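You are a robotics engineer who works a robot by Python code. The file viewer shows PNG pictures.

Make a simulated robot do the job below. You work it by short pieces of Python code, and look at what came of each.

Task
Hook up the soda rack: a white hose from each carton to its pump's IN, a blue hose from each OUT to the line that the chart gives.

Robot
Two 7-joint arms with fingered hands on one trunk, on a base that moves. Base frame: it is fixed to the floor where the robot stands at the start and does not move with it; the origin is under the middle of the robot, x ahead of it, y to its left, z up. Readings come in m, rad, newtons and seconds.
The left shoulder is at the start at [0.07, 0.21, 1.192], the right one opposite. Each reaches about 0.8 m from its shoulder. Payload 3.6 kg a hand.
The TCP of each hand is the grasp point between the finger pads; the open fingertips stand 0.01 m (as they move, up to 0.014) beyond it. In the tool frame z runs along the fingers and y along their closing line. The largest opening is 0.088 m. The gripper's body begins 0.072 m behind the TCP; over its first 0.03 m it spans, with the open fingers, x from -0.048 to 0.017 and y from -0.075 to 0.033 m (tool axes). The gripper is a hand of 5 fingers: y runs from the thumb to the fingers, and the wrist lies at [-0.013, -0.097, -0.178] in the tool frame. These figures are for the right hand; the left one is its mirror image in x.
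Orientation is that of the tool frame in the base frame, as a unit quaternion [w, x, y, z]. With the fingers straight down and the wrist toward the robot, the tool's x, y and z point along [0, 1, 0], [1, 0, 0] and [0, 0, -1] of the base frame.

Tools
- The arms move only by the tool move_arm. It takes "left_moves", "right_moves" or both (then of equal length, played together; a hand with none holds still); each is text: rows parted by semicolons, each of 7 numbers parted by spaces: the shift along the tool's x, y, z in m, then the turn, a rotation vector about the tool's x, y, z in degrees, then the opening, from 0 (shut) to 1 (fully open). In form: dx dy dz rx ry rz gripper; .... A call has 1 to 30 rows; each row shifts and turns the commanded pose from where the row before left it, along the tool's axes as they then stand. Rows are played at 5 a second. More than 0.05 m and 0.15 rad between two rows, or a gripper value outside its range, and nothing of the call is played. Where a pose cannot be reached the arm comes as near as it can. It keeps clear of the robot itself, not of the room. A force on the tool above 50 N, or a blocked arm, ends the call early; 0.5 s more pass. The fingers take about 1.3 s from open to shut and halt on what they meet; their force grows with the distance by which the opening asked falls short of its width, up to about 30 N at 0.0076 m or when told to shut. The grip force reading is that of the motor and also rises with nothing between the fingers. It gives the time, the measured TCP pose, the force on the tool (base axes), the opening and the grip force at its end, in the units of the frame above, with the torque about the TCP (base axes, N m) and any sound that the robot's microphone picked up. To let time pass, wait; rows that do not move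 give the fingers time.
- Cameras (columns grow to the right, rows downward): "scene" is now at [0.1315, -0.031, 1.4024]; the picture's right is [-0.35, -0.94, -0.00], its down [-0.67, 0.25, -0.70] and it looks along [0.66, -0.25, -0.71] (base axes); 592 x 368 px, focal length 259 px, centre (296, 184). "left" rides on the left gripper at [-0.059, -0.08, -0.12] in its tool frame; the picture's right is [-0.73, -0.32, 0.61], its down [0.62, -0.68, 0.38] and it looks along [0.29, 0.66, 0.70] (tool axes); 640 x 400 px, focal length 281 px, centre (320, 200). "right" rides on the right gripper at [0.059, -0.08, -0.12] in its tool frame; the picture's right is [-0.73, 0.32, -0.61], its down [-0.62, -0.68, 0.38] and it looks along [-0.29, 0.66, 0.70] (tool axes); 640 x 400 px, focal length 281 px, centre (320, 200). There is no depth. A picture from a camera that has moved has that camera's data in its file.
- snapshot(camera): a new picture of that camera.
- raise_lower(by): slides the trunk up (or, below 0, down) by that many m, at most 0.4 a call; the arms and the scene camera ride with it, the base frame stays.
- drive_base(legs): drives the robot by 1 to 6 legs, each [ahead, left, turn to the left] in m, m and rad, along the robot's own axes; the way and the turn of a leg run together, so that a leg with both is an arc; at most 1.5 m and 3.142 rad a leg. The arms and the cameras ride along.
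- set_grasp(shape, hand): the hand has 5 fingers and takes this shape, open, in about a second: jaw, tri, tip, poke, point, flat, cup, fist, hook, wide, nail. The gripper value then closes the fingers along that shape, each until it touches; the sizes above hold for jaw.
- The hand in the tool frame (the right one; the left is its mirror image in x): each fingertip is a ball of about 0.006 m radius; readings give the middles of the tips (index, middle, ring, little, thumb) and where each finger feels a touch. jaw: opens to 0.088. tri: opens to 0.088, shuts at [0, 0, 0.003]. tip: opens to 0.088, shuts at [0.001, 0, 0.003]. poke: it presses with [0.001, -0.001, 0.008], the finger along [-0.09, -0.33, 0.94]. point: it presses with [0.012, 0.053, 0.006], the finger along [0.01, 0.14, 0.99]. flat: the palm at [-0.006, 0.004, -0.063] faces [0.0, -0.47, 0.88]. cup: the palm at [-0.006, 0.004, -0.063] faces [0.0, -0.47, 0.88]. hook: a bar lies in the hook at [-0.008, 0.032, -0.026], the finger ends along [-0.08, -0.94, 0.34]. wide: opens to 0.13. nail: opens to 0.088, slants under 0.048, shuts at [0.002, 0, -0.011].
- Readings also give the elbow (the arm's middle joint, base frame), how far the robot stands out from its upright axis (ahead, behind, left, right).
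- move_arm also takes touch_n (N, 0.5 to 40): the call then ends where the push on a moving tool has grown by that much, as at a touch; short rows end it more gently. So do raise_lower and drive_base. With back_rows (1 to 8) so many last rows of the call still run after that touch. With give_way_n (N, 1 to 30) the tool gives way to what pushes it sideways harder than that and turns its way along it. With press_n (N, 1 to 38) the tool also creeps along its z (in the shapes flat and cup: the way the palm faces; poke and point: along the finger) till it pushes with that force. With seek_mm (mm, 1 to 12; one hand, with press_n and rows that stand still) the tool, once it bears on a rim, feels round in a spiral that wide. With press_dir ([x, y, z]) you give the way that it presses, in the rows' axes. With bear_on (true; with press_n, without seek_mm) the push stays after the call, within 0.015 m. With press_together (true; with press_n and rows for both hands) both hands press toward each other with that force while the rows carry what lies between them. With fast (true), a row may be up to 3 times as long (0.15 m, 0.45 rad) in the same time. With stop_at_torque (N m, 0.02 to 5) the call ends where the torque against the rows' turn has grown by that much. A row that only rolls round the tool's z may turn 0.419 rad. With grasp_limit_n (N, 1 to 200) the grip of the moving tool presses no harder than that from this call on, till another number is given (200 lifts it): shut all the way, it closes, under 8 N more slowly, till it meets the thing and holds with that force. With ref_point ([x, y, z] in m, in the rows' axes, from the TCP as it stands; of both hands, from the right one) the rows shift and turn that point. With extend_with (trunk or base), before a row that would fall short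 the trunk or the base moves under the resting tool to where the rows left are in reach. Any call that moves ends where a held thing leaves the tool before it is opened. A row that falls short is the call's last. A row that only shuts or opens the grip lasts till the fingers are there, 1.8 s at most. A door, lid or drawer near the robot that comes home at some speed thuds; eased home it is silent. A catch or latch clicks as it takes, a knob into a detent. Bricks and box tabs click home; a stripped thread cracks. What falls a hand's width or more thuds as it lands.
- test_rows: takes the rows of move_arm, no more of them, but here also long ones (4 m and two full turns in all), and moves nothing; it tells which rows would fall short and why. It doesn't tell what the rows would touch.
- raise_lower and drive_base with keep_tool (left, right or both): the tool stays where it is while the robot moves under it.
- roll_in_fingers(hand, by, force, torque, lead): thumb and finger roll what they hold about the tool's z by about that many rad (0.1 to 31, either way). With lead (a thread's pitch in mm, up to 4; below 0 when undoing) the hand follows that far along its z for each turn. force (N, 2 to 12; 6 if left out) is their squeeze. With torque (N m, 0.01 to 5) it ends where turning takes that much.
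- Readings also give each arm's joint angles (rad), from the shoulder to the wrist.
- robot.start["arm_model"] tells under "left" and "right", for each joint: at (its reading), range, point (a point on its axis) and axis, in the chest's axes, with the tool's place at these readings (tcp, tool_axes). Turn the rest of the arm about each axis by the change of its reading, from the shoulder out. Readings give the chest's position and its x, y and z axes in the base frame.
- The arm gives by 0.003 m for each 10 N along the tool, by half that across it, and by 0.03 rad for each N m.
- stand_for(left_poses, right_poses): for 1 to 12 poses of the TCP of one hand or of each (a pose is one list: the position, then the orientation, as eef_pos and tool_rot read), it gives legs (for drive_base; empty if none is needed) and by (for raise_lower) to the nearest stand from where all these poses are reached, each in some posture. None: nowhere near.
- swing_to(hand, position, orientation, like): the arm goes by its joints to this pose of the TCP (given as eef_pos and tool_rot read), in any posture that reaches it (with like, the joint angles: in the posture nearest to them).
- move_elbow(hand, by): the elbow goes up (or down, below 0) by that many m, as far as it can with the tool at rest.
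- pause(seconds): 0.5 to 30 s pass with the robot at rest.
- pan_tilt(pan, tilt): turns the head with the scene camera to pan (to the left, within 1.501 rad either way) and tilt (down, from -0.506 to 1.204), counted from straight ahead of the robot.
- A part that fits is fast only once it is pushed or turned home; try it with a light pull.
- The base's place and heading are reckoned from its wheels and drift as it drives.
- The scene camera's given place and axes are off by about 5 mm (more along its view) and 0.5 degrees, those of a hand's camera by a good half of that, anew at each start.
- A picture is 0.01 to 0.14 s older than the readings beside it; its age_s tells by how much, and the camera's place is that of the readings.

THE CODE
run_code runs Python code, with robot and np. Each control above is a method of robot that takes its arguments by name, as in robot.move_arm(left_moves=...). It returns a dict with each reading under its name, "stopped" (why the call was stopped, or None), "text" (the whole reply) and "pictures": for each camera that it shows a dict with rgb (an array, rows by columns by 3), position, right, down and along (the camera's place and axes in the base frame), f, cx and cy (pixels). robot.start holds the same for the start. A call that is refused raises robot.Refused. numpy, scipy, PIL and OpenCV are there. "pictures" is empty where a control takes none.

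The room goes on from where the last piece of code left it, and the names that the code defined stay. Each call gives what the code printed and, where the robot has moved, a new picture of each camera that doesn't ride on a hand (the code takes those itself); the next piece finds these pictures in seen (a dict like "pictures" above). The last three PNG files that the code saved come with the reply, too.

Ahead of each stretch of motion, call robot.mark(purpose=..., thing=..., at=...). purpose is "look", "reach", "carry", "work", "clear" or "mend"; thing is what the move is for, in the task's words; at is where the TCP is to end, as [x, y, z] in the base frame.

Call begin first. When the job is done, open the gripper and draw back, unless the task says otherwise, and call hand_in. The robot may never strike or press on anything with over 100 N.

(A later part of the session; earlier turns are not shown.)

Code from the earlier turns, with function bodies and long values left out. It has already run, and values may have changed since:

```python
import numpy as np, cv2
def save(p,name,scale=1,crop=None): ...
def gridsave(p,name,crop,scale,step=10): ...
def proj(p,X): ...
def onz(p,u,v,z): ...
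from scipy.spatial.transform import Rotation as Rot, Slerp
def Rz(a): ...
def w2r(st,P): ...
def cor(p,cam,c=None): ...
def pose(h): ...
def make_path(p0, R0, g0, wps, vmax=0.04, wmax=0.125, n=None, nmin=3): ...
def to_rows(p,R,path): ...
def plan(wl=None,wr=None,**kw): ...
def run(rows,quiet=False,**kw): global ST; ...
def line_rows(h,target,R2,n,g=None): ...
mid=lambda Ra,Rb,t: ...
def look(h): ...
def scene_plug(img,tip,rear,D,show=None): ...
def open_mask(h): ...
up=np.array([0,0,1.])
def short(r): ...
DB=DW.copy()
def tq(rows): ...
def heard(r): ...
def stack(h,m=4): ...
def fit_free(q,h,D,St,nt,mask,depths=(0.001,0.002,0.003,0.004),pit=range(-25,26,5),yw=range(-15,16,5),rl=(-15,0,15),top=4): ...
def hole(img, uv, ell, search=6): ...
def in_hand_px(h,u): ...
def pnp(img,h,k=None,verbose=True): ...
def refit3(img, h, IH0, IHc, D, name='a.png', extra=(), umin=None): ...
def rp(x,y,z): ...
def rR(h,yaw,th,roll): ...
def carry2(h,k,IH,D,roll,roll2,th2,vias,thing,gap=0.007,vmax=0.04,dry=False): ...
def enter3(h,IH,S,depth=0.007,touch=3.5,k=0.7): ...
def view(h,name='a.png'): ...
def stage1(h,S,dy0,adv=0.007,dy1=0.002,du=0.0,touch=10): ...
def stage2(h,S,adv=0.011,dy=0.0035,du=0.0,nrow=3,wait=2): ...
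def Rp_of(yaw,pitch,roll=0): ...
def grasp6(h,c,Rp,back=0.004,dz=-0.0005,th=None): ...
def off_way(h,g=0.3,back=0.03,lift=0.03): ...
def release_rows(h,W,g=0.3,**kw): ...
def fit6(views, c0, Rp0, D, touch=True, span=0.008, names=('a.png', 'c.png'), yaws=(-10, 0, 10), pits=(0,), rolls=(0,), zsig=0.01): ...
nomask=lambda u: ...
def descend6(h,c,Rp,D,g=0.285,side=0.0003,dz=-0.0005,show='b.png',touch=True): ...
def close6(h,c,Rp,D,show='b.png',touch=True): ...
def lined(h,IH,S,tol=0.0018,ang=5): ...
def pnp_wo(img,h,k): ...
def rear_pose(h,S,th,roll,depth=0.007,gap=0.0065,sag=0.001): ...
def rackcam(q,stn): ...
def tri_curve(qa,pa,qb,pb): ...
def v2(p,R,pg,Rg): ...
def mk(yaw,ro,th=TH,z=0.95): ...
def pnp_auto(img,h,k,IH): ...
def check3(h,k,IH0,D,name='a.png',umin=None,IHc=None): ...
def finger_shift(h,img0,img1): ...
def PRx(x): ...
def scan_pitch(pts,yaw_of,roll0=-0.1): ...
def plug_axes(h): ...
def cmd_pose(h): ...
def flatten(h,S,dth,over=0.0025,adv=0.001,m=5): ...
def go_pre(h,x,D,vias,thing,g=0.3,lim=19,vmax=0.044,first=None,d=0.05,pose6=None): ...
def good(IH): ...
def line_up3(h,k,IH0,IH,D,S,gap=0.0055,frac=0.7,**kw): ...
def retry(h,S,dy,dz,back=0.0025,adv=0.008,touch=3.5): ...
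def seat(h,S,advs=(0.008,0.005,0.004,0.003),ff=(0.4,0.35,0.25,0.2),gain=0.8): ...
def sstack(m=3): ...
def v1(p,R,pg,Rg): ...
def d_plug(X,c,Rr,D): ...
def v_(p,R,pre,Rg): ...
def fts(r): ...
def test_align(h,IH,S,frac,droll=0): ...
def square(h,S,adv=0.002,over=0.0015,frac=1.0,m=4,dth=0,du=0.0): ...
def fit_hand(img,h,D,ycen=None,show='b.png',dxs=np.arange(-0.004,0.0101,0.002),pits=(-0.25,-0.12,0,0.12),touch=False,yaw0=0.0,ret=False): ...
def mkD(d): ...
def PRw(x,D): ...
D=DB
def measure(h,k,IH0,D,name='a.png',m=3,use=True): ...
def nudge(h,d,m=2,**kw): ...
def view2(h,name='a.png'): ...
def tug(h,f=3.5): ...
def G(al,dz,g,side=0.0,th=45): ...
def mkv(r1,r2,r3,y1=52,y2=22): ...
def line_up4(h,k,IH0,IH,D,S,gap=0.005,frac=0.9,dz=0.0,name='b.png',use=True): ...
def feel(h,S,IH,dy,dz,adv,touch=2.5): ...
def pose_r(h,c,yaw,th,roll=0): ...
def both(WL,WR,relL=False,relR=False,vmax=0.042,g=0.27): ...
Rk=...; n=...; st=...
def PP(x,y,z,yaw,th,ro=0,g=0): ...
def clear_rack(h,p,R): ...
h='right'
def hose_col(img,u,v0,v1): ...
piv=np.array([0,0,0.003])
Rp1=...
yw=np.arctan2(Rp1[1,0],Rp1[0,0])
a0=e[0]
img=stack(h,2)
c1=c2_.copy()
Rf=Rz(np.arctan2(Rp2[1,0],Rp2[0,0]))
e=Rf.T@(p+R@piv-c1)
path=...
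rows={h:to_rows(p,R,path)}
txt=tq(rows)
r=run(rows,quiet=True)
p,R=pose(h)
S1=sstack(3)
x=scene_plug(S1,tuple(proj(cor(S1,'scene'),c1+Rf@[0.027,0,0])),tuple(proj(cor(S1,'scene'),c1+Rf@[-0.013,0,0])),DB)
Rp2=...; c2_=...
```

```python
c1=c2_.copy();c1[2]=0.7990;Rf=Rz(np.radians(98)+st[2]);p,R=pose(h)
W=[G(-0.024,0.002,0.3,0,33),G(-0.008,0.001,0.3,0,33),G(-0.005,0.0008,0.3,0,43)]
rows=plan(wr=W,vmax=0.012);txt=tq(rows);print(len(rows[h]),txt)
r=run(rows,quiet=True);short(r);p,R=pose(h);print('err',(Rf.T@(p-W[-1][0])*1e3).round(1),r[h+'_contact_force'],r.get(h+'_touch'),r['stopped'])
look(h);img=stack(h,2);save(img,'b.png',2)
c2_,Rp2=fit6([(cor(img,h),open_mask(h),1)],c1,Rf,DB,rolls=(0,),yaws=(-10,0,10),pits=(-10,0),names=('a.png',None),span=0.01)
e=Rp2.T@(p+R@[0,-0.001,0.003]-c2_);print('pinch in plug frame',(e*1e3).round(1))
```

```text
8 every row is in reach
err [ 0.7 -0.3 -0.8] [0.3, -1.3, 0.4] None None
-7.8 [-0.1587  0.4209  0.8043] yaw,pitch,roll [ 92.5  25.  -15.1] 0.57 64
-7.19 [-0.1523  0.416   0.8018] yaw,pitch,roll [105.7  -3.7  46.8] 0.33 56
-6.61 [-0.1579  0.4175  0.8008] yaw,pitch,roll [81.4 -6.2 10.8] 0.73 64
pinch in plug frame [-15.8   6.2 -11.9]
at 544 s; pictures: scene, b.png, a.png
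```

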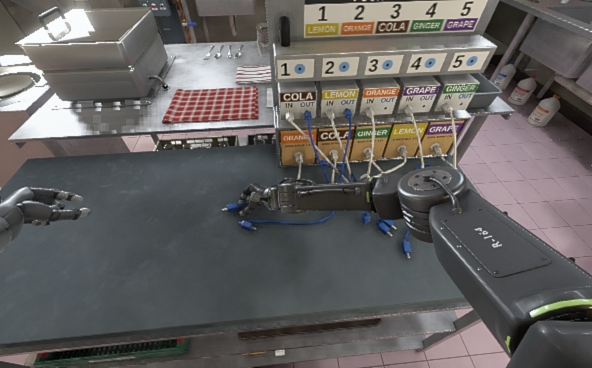

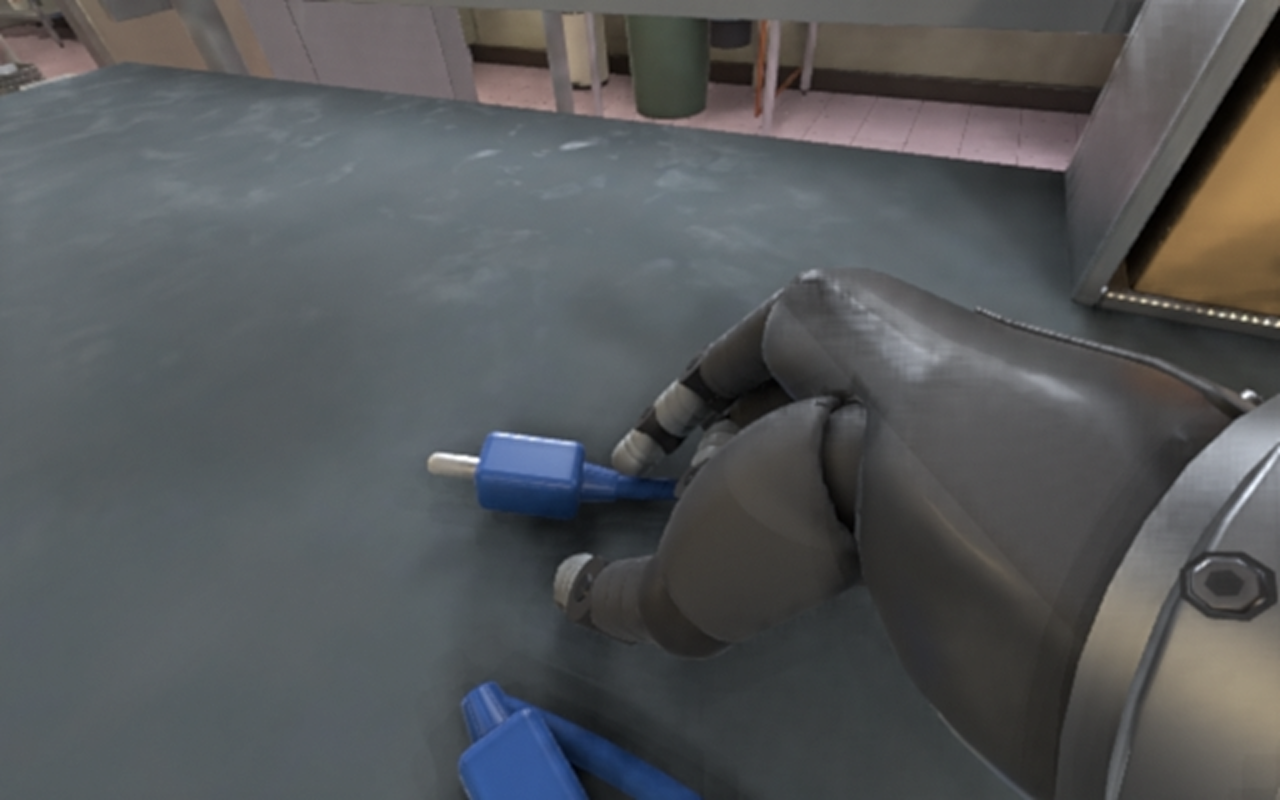

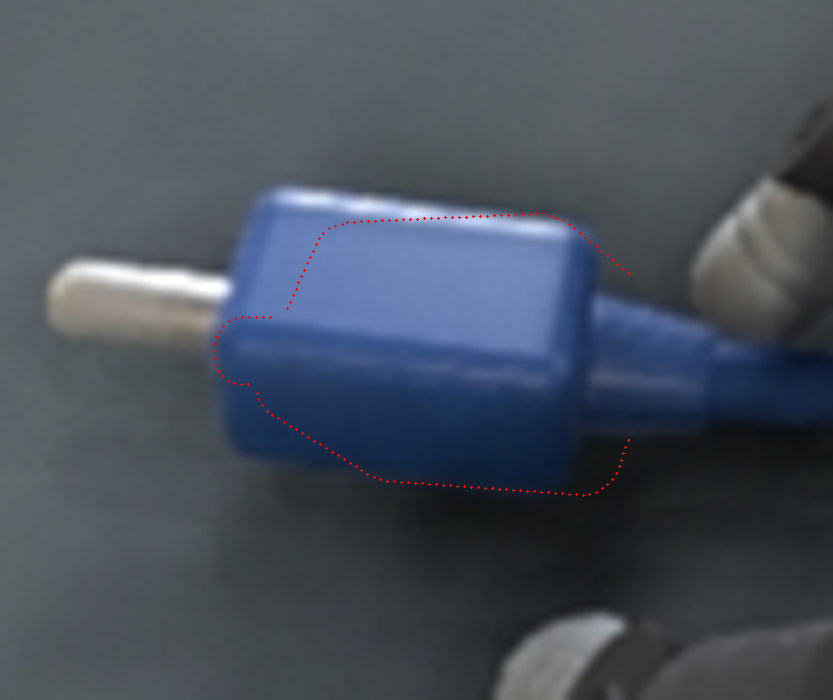

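```python
c2_,Rp2=fit6([(cor(img,h),open_mask(h),1)],c1+Rf@[0.021,-0.006,0],Rf,DB,rolls=(0,),yaws=(-5,5,15),pits=(-12,0),names=(None,None),span=0.008)
c1=c2_.copy();c1[2]=0.7990;Rf=Rz(np.radians(103)+st[2]);p,R=pose(h);e=Rf.T@(p+R@piv-c1);print('pinch now',(e*1e3).round(1))
W=[G(e[0],0.0,0.3,-e[1],24),G(-0.012,-0.0005,0.32,-0.002,21),G(-0.004,0.0,0.3,-0.002,22)]
rows=plan(wr=W,vmax=0.010);txt=tq(rows);print(len(rows[h]),txt)
if 'every row' in txt:
    r=run(rows,quiet=True);short(r);p,R=pose(h);print('err',(Rf.T@(p-W[-1][0])*1e3).round(1),r[h+'_contact_force'],r.get(h+'_touch'),r['stopped'])
    look(h);img=stack(h,2);save(img,'b.png',2)
    c2_,Rp2=fit6([(cor(img,h),open_mask(h),1)],c1,Rf,DB,rolls=(0,),yaws=(-10,0,10),pits=(-10,0),names=('a.png',None),span=0.012)
    e=Rp2.T@(p+R@[0,-0.001,0.003]-c2_);print('pinch in plug frame',(e*1e3).round(1))
```

```text
-14.16 [-0.1573  0.4283  0.8008] yaw,pitch,roll [112.6 -10.1   2.5] 0.29 140
-14.15 [-0.1573  0.4282  0.8008] yaw,pitch,roll [112.8 -10.4   2.5] 0.29 142
-14.15 [-0.1573  0.4282  0.8009] yaw,pitch,roll [112.8 -10.4   2.8] 0.29 142
pinch now [-26.1   6.7   0.4]
7 every row is in reach
err [ 0.6  0.5 -1.6] [0.0, -1.2, 1.4] [None, None, None, None, [-0.0056, -0.0225, 0.0095]] None
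-1.63 [-0.1439  0.4198  0.7988] yaw,pitch,roll [103.   0.   0.] nan 0
-1.63 [-0.1439  0.4198  0.7988] yaw,pitch,roll [103.  -0.   0.] nan 0
-1.41 [-0.1457  0.4211  0.7988] yaw,pitch,roll [103.   0.   0.] nan 0
pinch in plug frame [ 7.8 14.6 -1.3]
at 546 s; pictures: scene, b.png, a.png
```

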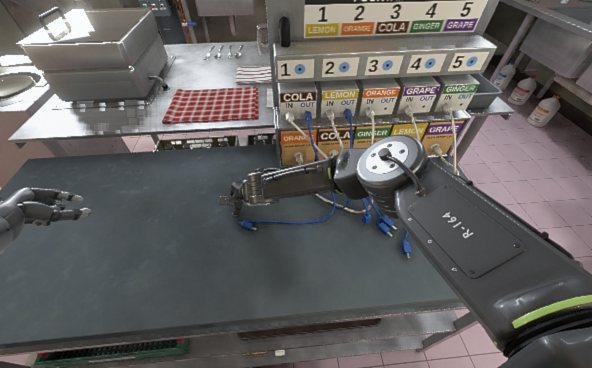

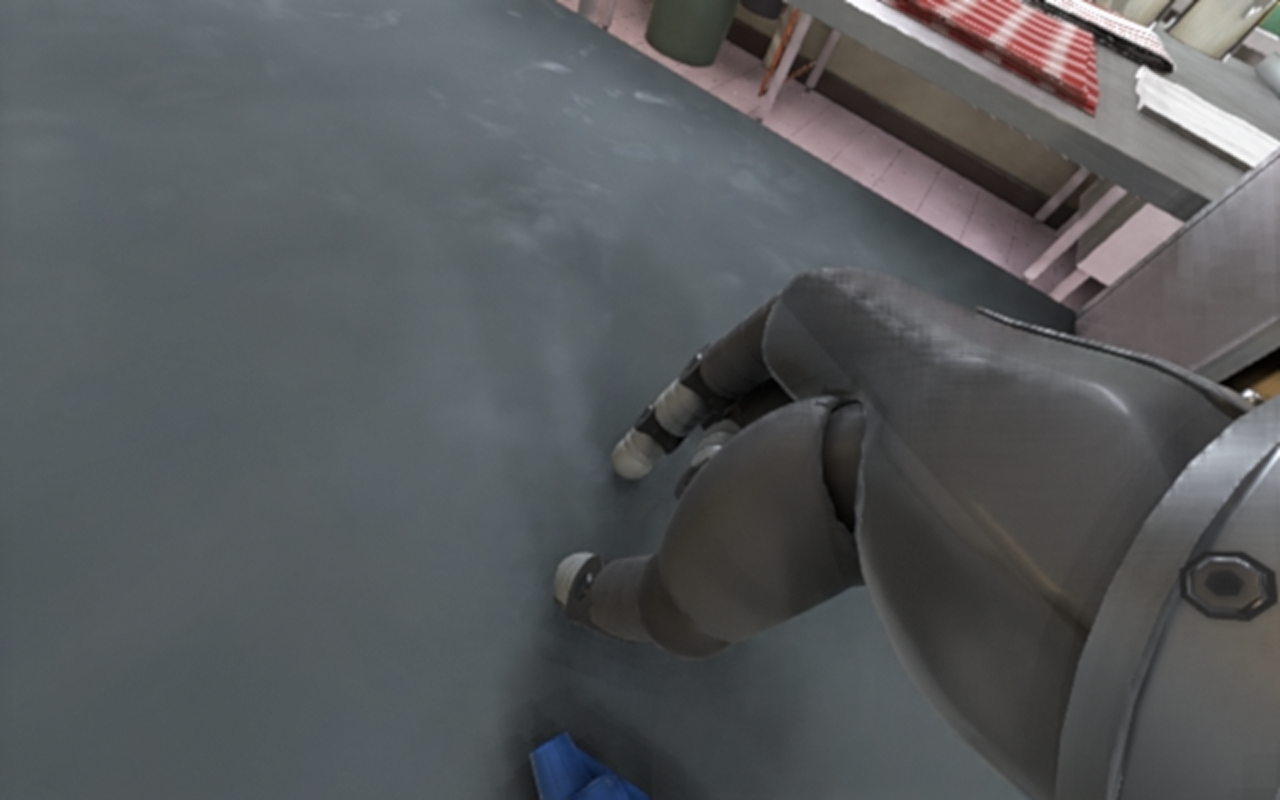

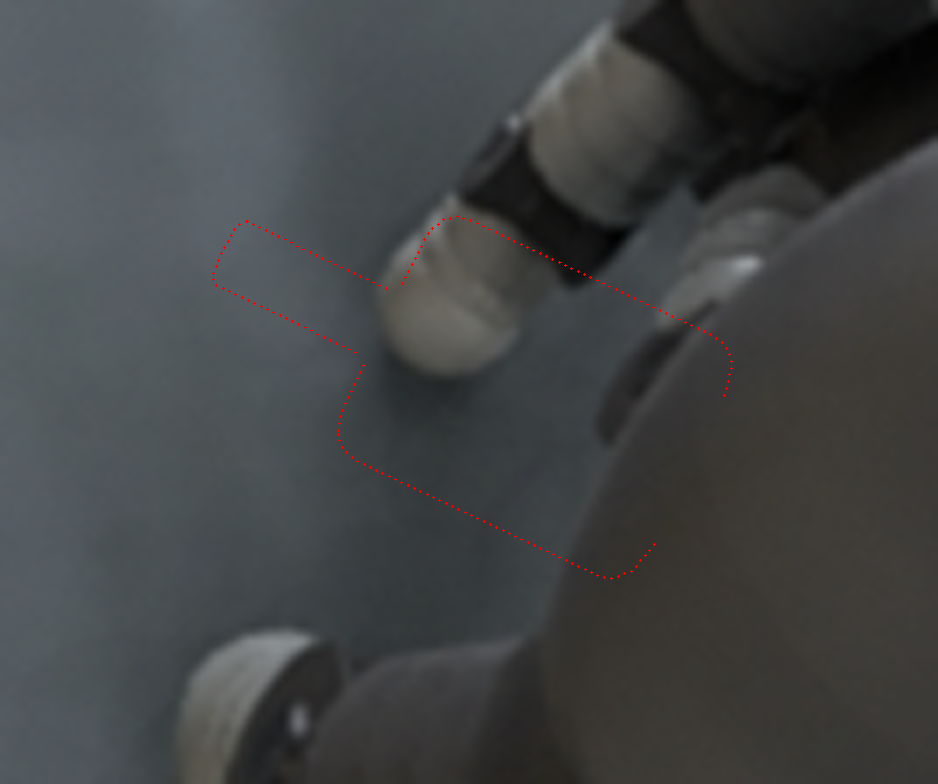

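```python
S1=sstack(3);gridsave(S1,'a.png',(215,120,395,250),6)
save(stack('left',2),'b.png',2)
```

```text
at 546 s; pictures: a.png, b.png
```

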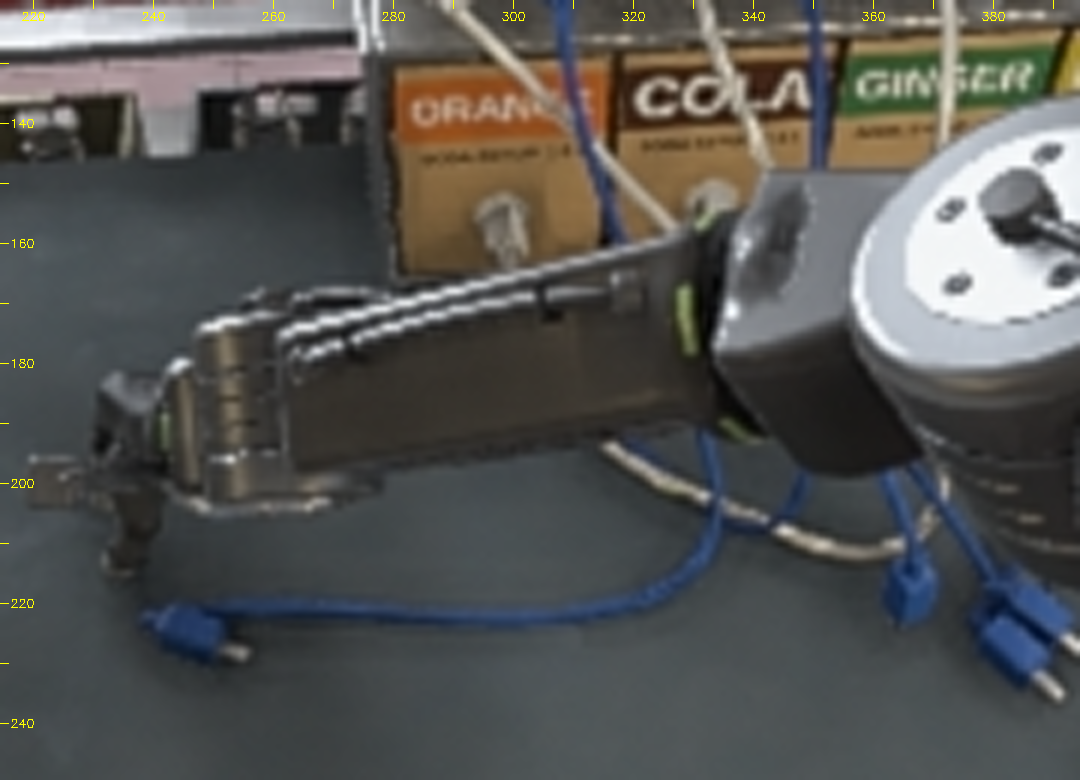

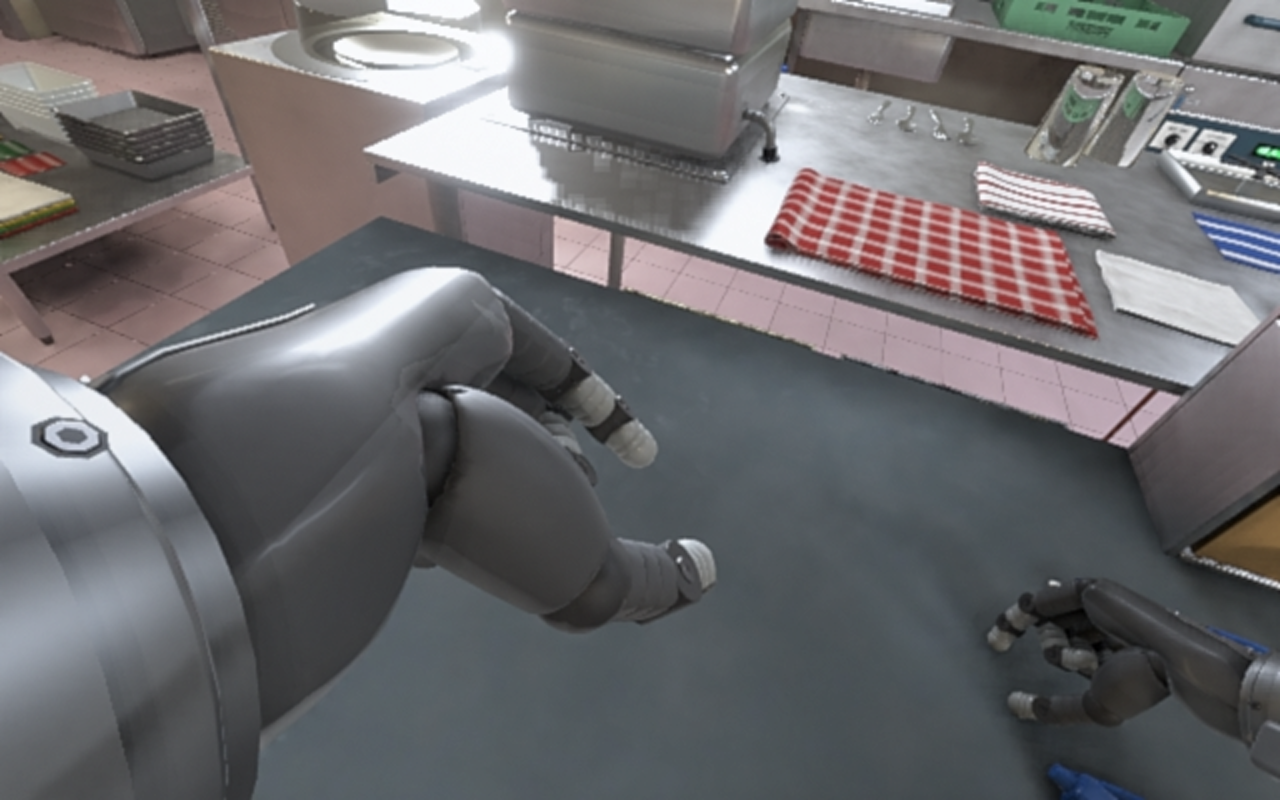

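```python
iml=stack('left',3);ql=cor(iml,'left');gridsave(iml,'a.png',(480,260,640,380),7)
for uv in ((527.5,291.5),(607,315),(632,325),(590,307)):print(uv,w2r(st,onz(ql,*uv,0.799)).round(3),w2r(st,onz(ql,*uv,0.81)).round(3))
print(w2r(st,pose('right')[0]))
```

```text
(527.5, 291.5) [-0.079  0.387  0.799] [-0.089  0.395  0.81 ]
(607, 315) [-0.07   0.282  0.799] [-0.08   0.293  0.81 ]
(632, 325) [-0.072  0.252  0.799] [-0.082  0.264  0.81 ]
(590, 307) [-0.066  0.303  0.799] [-0.076  0.313  0.81 ]
[-0.1584  0.4237  0.8013]
at 546 s; pictures: a.png
```

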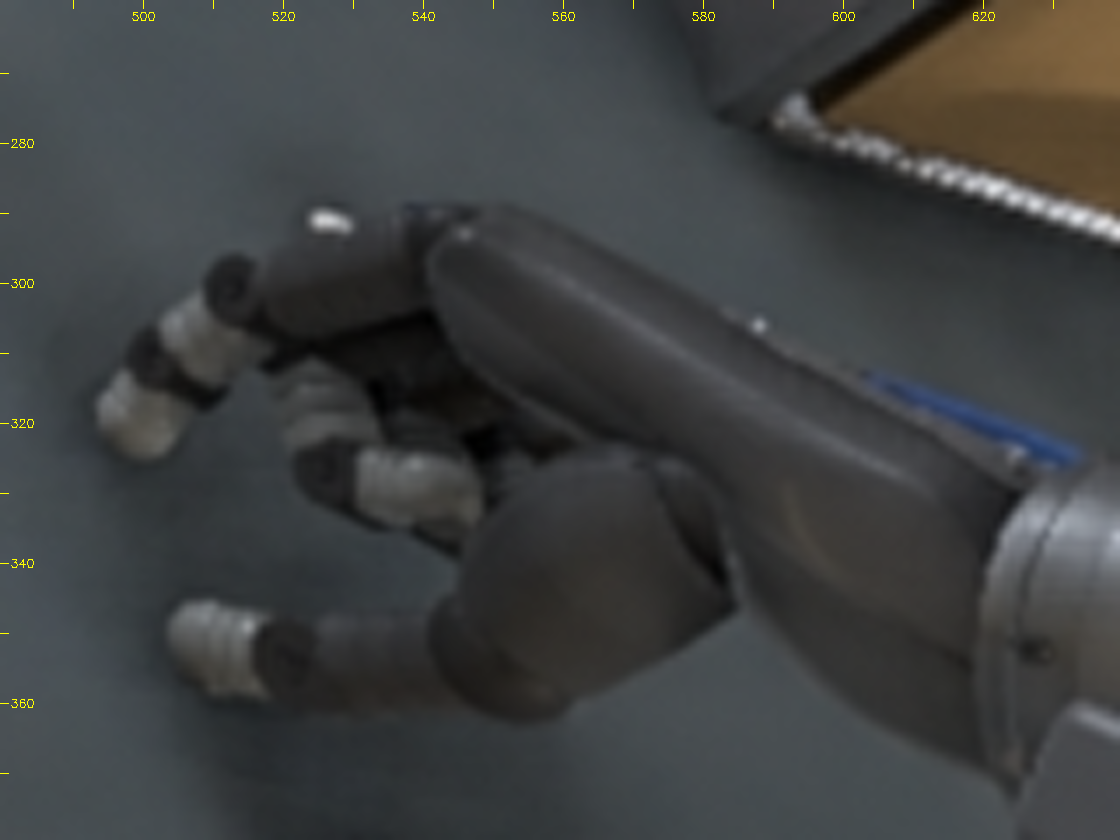

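```python
TH=44;cE=rp(-0.076,0.361,0.799);Rf=Rz(np.radians(90)+st[2])
pg,Rg=grasp6(h,cE,Rf,back=0.005);print(clear_rack(h,pg,Rg),clear_rack(h,pg-Rg[:,2]*0.045,Rg))
p,R=pose(h);pre=pg+Rf@[-0.018,0,0.04]
W=[(p+up*0.035,R,0.29),(pre+Rk@[-0.03,0.015,0.008],mid(R,Rg,0.7),0.29),(pre,Rg,0.29)]
rows=plan(wr=W,vmax=0.03);path=make_path(p,R,0.29,W+[(pg,Rg,0.29)],vmax=0.03);txt=tq({h:to_rows(p,R,path)});print(len(rows[h]),txt)
if 'every row' in txt:
    robot.mark(purpose='mend',thing='blue hose for line 1',at=pg.tolist())
    r=run(rows,quiet=True);short(r);print(r[h+'_joint angles'],r[h+'_contact_force'])
    img=stack(h,3);save(img,'b.png',2);S1=sstack(2)
    c1,Rp1=fit6([(cor(img,h),open_mask(h),1)],cE,Rf,DB,rolls=(0,),yaws=(-15,0,15),pits=(0,10),names=('a.png',None),span=0.012)
```

```text
[36. 17.] [29. 19.]
7 every row is in reach
[1.435, 0.152, -2.246, 0.939, 1.37, 0.03, 1.548] [0.4, -0.3, -0.9]
-15.11 [-0.0798  0.363   0.8013] yaw,pitch,roll [81.2 14.4  1.2] 0.39 82
-15.11 [-0.0798  0.363   0.8013] yaw,pitch,roll [81.2 14.4  1.3] 0.39 82
-15.06 [-0.0798  0.363   0.8013] yaw,pitch,roll [81.  14.8  0.6] 0.41 80
at 548 s; pictures: scene, b.png, a.png
```

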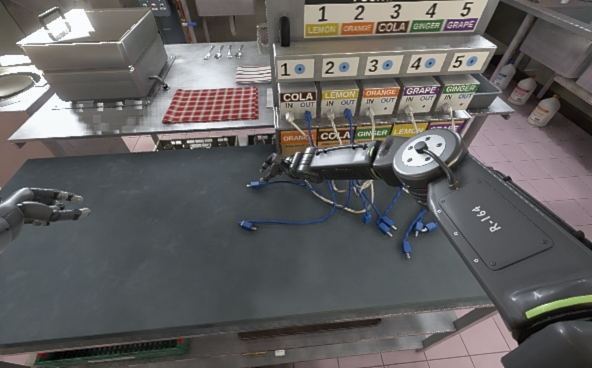

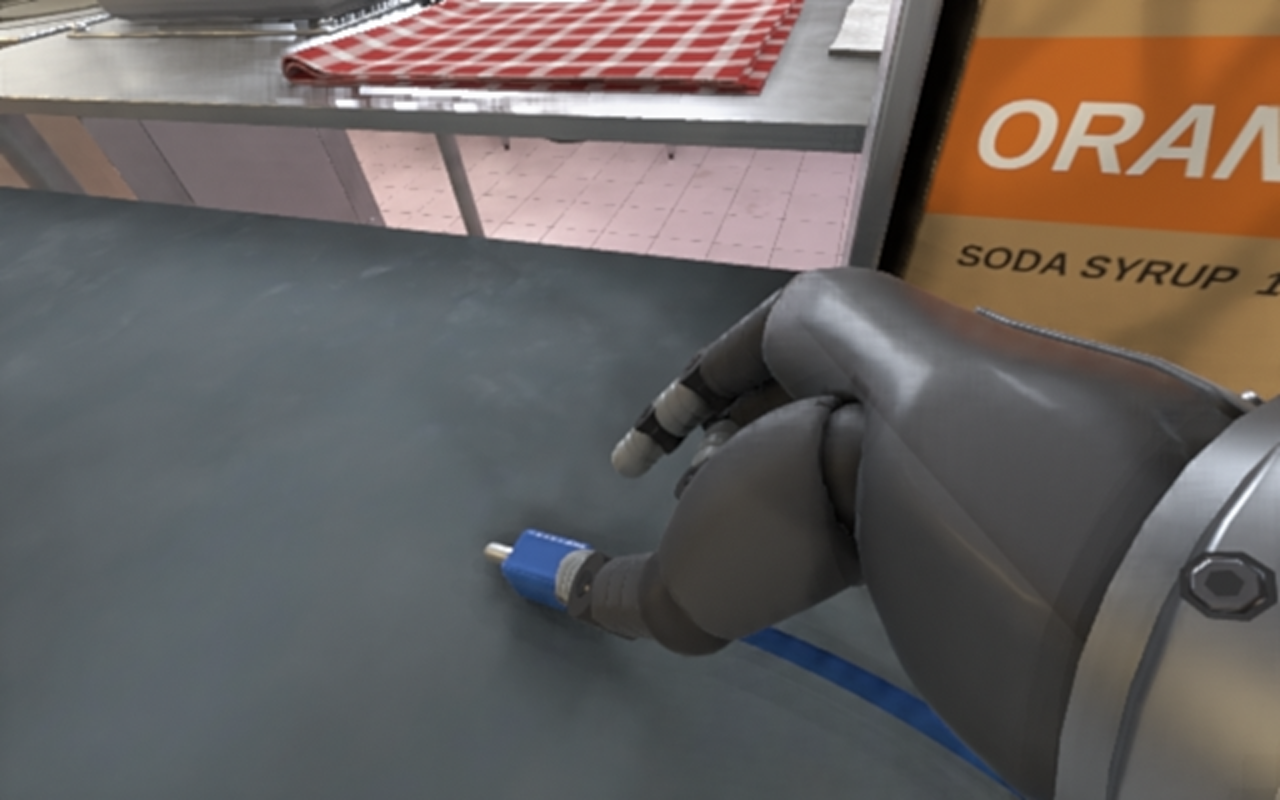

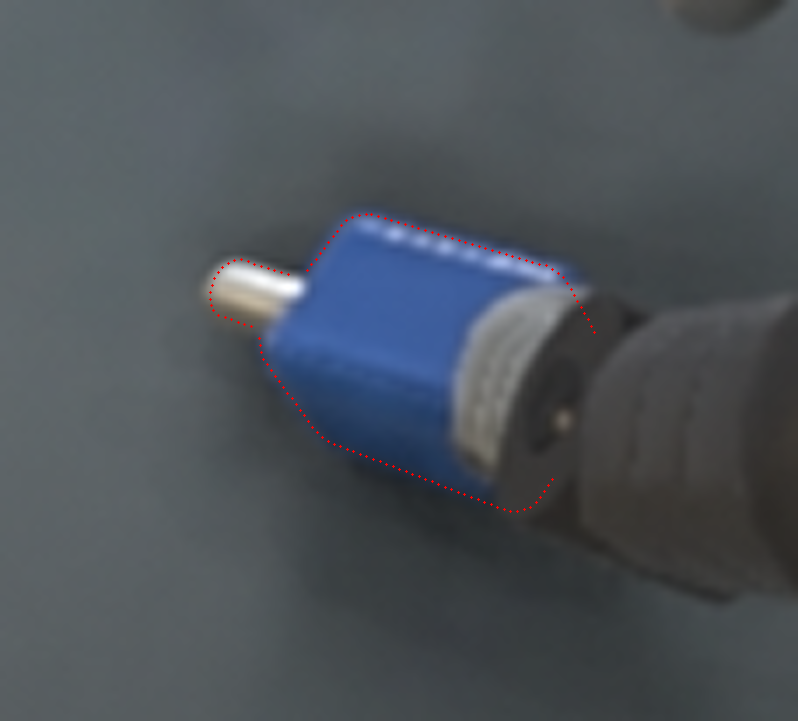

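```python
Rp_=Rz(np.radians(81.5)+st[2])@Rot.from_rotvec([0,np.radians(14),0]).as_matrix()
pg,Rg=grasp6(h,c1,Rp_,back=0.0055,dz=0.0,th=48);pg=pg+Rg[:,1]*0.0005+up*0.0007
rows=plan(wr=[(pg+Rp_@[-0.005,0,0.018],Rg,0.28),(pg,Rg,0.28)],vmax=0.016);txt=tq(rows);print(len(rows[h]),txt)
if 'every row' in txt:
    r=run(rows,quiet=True);short(r);p,R=pose(h);print('err',(Rp_.T@(p-pg)*1e3).round(1),r[h+'_contact_force'],r.get(h+'_touch'),r['stopped'])
    look(h);img=stack(h,2)
    c2_,Rp2=fit6([(cor(img,h),open_mask(h),1)],c1,Rp_,DB,rolls=(0,),yaws=(-8,0,8),pits=(-14,-7,0),names=('a.png',None),span=0.008)
    e=Rp2.T@(p+R@[0,-0.001,0.003]-c2_);print('pinch in plug frame',(e*1e3).round(1))
```

```text
5 every row is in reach
err [-1.2  1.1  0.2] [-0.4, -0.4, 0.6] None None
-14.63 [-0.0792  0.3649  0.8003] yaw,pitch,roll [80.2  6.8  2.9] 0.29 106
-14.58 [-0.0794  0.3648  0.8005] yaw,pitch,roll [80.   7.   5.2] 0.29 107
-14.51 [-0.0795  0.3649  0.8007] yaw,pitch,roll [79.8  7.2  7.2] 0.26 104
pinch in plug frame [-8.7  1.8  2.4]
at 549 s; pictures: scene, a.png
```

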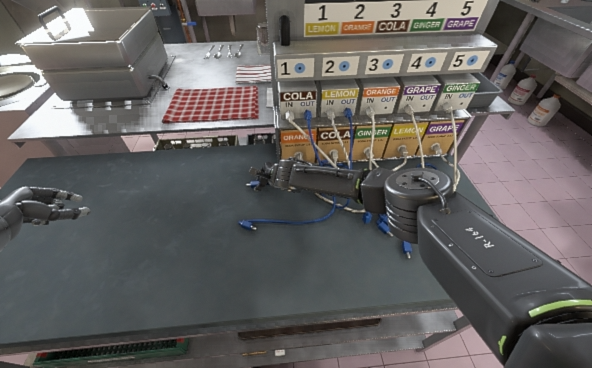

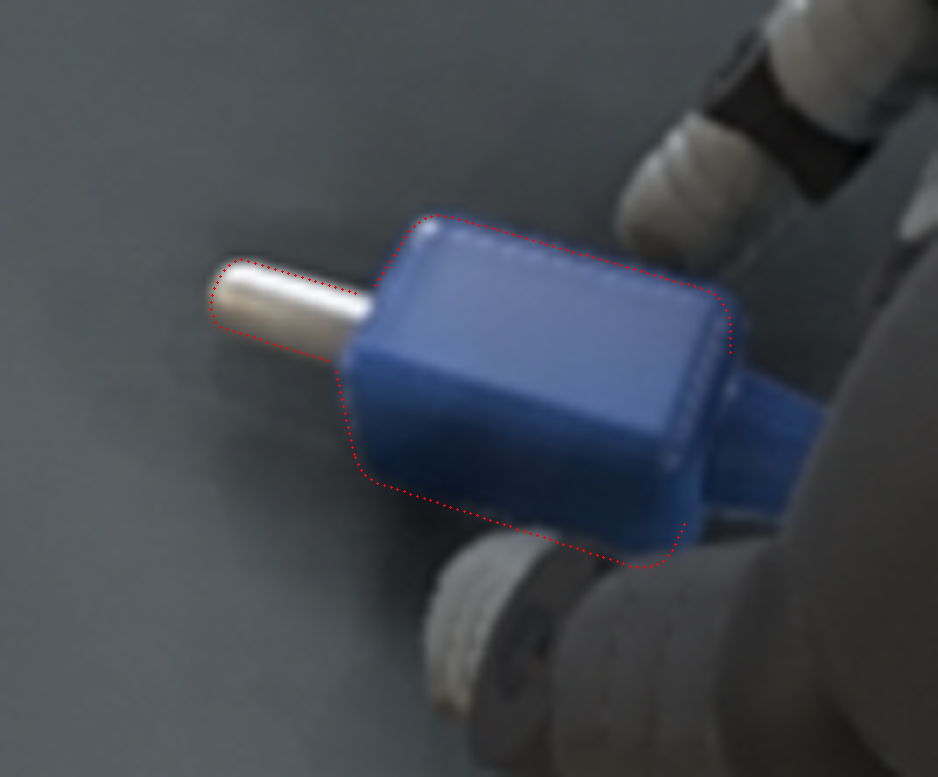

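```python
c1=c2_.copy();c1[2]=0.7997;Rf=Rz(np.radians(80.5)+st[2])
pg,Rg,_=G(-0.0045,0.001,0.28,0.0,41)
r=run(line_rows(h,pg,Rg,2),quiet=True);p,R=pose(h);print('err',(Rf.T@(p-pg)*1e3).round(1),r[h+'_contact_force'],r.get(h+'_touch'))
r=run({h:['0 0 0 0 0 0 0']},quiet=True);print(fts(r))
img2=stack(h,2);TH=45
IH0=fit_hand(img2,h,DB,show='a.png',dxs=np.arange(-0.004,0.0081,0.002),touch=True,pits=(-0.2,-0.1,0,0.1))
```

```text
err [-2.2  2.1  1.4] [0.5, 0.2, 0.5] None
('w 0.0061 gf 18.9 d 21.5', [[0.0023, 0.0093, 0.0043], [-0.0006, -0.012, 0.0034]], [[-0.0001, 0.0077, 0.0043], [0.0001, -0.0085, 0.003]], [-0.2, 0.4, 0.1])
-15.11 [ 4.3  0.1 -4.5] [-0.3 -2.5  1.7] 0.32 122 low -1.2
-15.03 [ 4.3  0.1 -4.5] [-0.1 -2.5  1.7] 0.32 123 low -1.2
-15.02 [ 4.3  0.1 -4.5] [-0.3 -2.6  1.8] 0.32 123 low -1.1
-15.02 [ 4.3  0.1 -4.5] [-0.3 -2.6  1.8] 0.32 124 low -1.1
pinch in plug frame [-7.4  0.1  4.2]
at 552 s; pictures: scene, a.png
```

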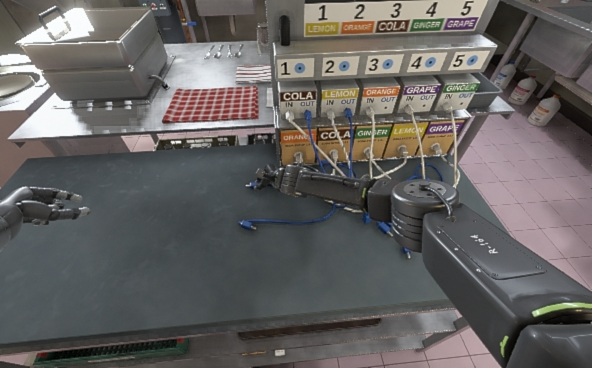

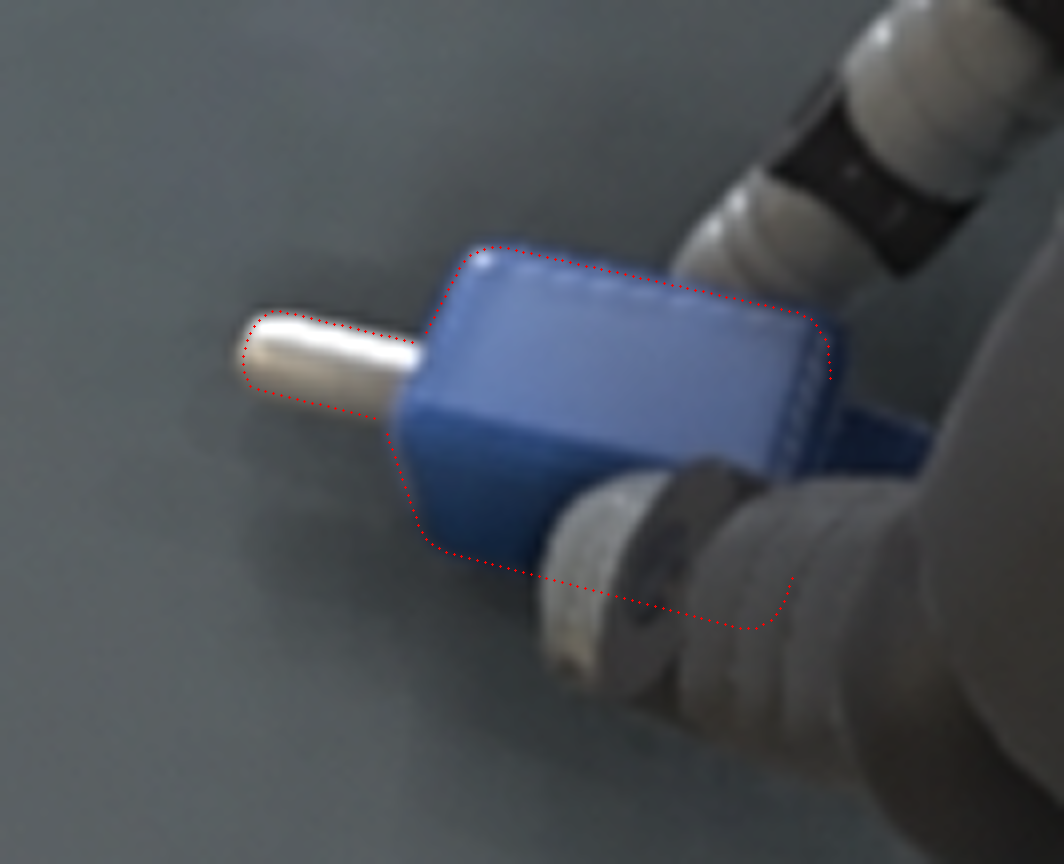

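```python
p,R=pose(h);pe=p+Rf@[0.002,0,-0.003];Re=rR(h,80.5,44,0)
r=run({h:to_rows(p,R,[(p,R,0.2),(pe,Re,0.2),(pe,Re,0.2)])},quiet=True);p2,R2=pose(h);print((Rf.T@(p2-p)*1e3).round(1),r[h+'_contact_force'],w2r(st,p2+R2@piv))
r=run({h:['0 0 0 0 0 0 0']},quiet=True);print(fts(r))
img2=stack(h,2)
IH0=fit_hand(img2,h,DB,show='a.png',dxs=np.arange(-0.004,0.0081,0.002),touch=True,pits=(-0.2,-0.1,0,0.1))
```

```text
[ 1.2  1.5 -4.4] [-0.9, 0.0, 0.5] [-0.0819  0.361   0.798 ]
('w 0.0072 gf 19.1 d 22.5', [[0.0009, 0.0106, 0.0035], [0.0, -0.0119, 0.0028]], [[0.0006, 0.0088, 0.0043], [0.0002, -0.0093, 0.0024]], [0.1, 0.4, 0.5])
-15.28 [ 4.  -0.5  1.2] [ 0.1 -8.   4. ] 0.27 117 low 0.6
-15.27 [ 4.  -0.5  1.2] [ 0.1 -8.1  4. ] 0.27 117 low 0.6
-15.26 [ 3.9 -0.4  1.3] [ 0.1 -8.   4. ] 0.27 116 low 0.7
-15.26 [ 3.9 -0.4  1.3] [ 0.1 -8.1  4. ] 0.27 116 low 0.7
pinch in plug frame [-7.4  1.  -0.8]
at 555 s; pictures: scene, a.png
```

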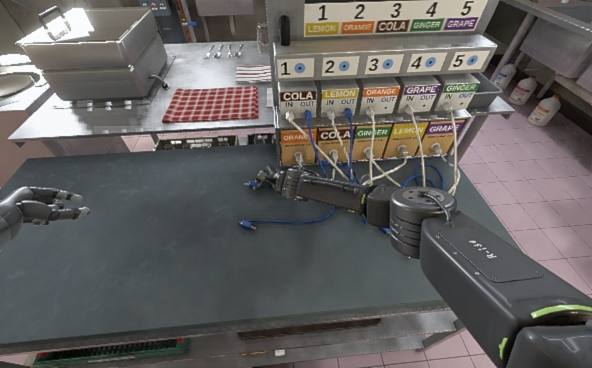

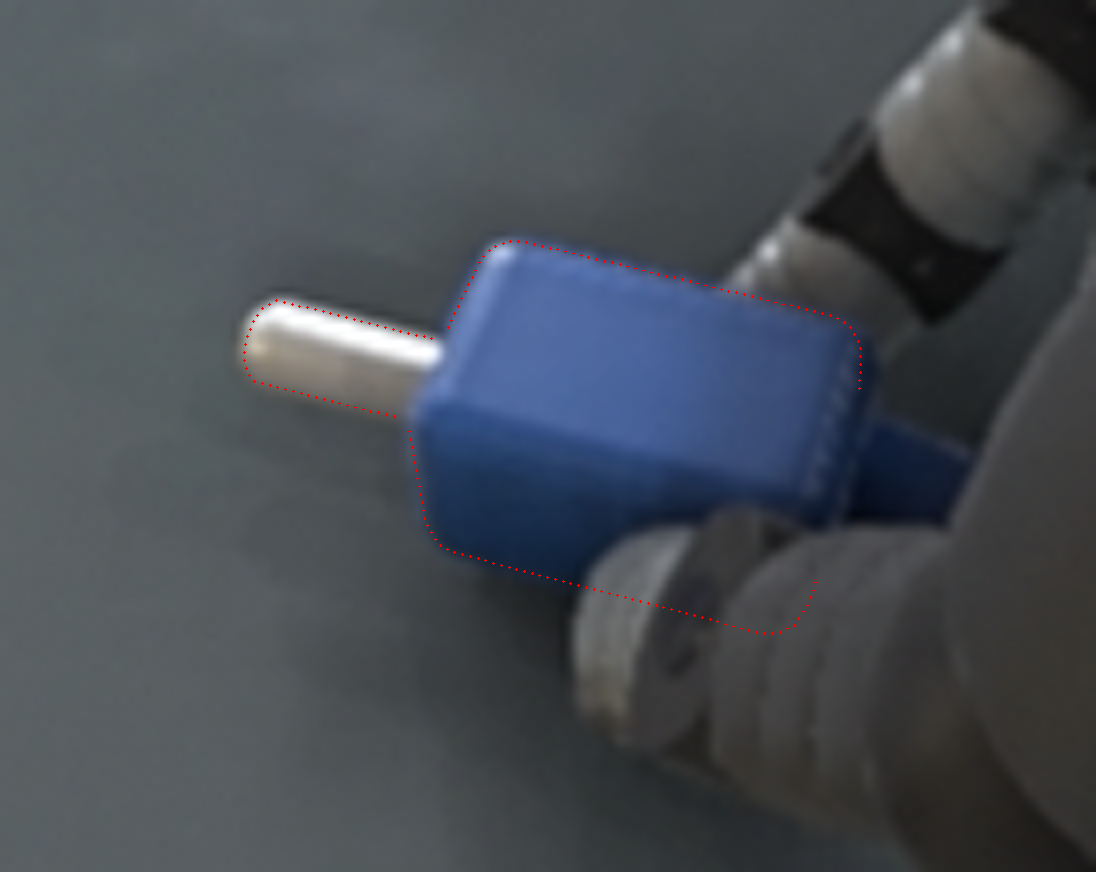

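```python
k='l1';TH=45
def mkv(r1,r2,r3,y1=60,y2=28):
    def v(p,R,pi,Ri):
        return [(p+up*0.035+Rk@[-0.015,0,0],R,0),(rp(-0.135,0.32,0.91),rR(h,y1,40,r1),0),(rp(-0.13,0.265,1.01),rR(h,y2,38,r2),0),(rp(-0.085,0.228,1.085),rR(h,5,37,r3),0),(pi-n*0.015,Ri,0)]
    return v
r=None
for ro in (62,70,52):
    r=carry2(h,k,IH0,D,ro,ro,42,[mkv(22,48,ro),mkv(30,55,ro,70,40)],'blue hose from the LEMON OUT to line 1',gap=0.009)
    if r is not None:break
if r is not None:
    S,IH,img=measure(h,k,IH0,D,m=1);save(img,'b.png',2)
```

```text
18 rows 18 +5: every row is in reach
carried None F [0.2, 0.1, -0.4] w 0.0069 gf 19.2 q [1.6, 0.377, -1.337, 1.016, 1.415, -1.257, 2.761] [[0.0007, 0.0119, 0.0044], [-0.0022, -0.0111, 0.0027]] []
pnp {'l1': [0.0, 0.0]} shift [ 0.5 -0.8 -0.2] along ray -0.0 +- 2.0
thumb [-1.6  0. ] 0.91 index [ 0.3 -0.1] 0.88 -> yaw 4.1 | fit slip [-1.2  0.2 -0.1] roll,pitch,yaw [-7.7 -5.1  7.6] 123 0.3
tip rel [-12.9  -1.3   6.1] axis off [-0.7  9.6] tilt 36.8
at 559 s; pictures: scene, a.png, b.png
```

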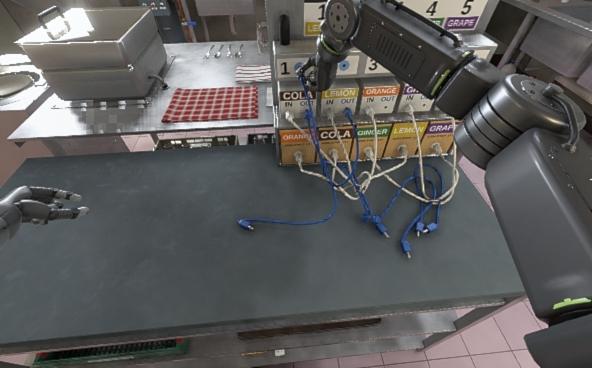

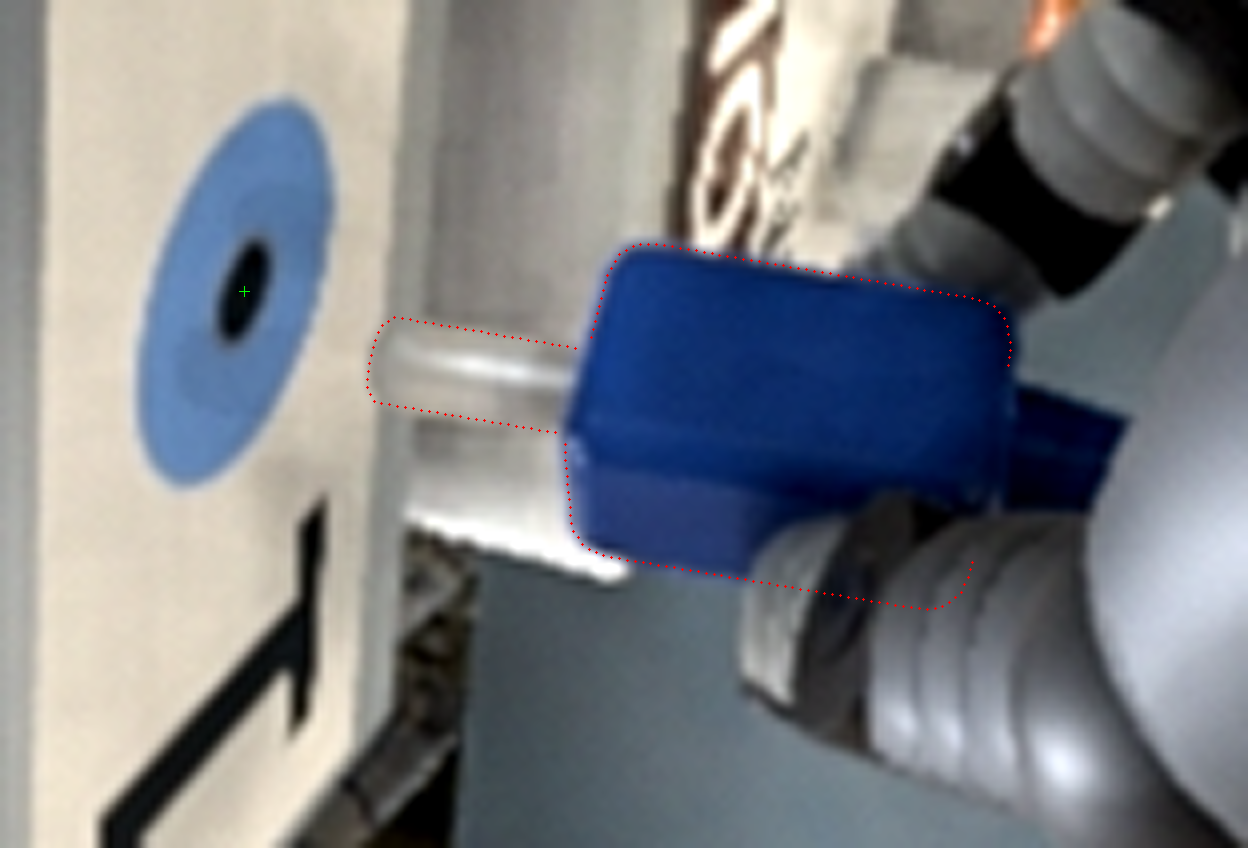

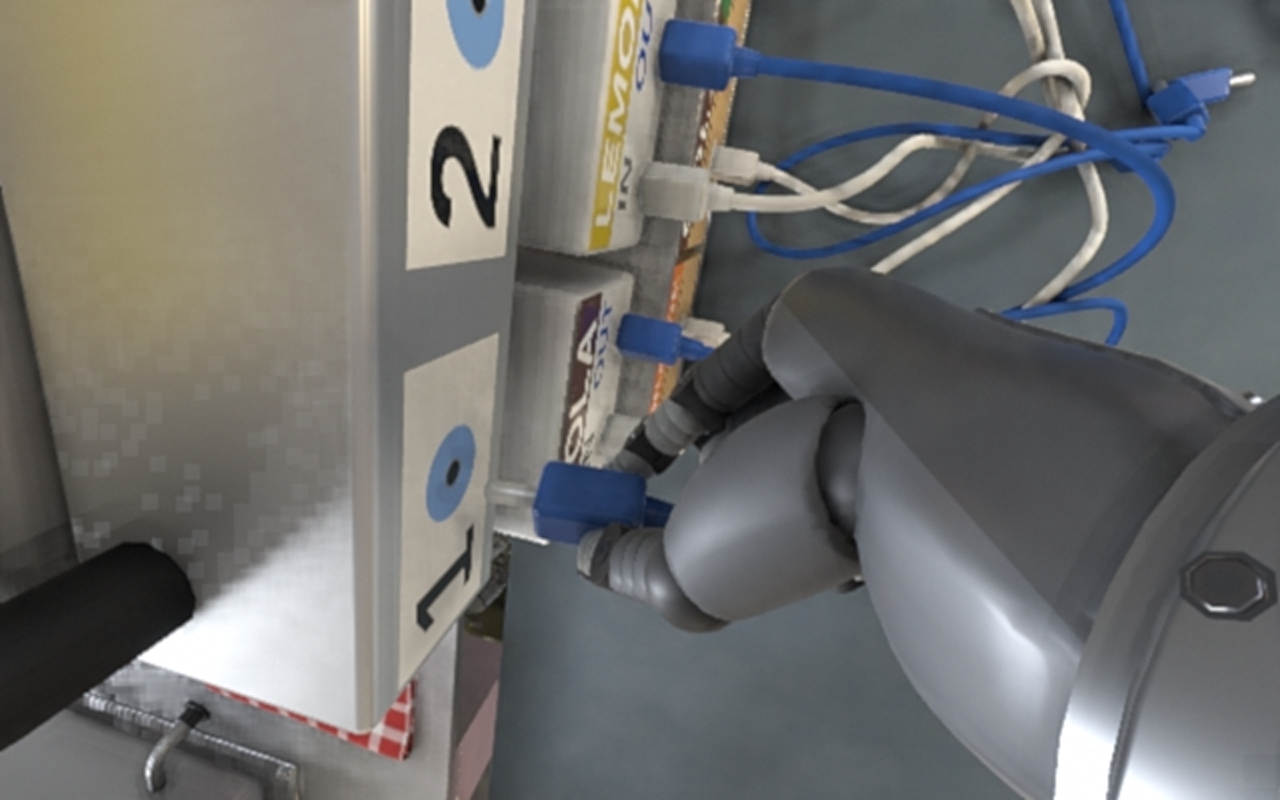

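```python
import inspect, time
for fr in (0.6,0.75,0.9):
    print(fr,test_align(h,IH,S,fr))
```

```text
0.6 right hand would fall short: row 4 (row 4: the arm is stretched; short by 0.004 m and 0.0 rad; the last pose is in reach with the trunk moved by 0.05 
0.75 right hand would fall short: row 4 (row 4: the arm is stretched; short by 0.009 m and 0.0 rad; no clear posture reaches the last pose from here; it do
0.9 right hand would fall short: row 4 (row 4: the arm is stretched; short by 0.013 m and 0.0 rad; no clear posture reaches the last pose from here; it do
at 559 s; pictures: scene
```

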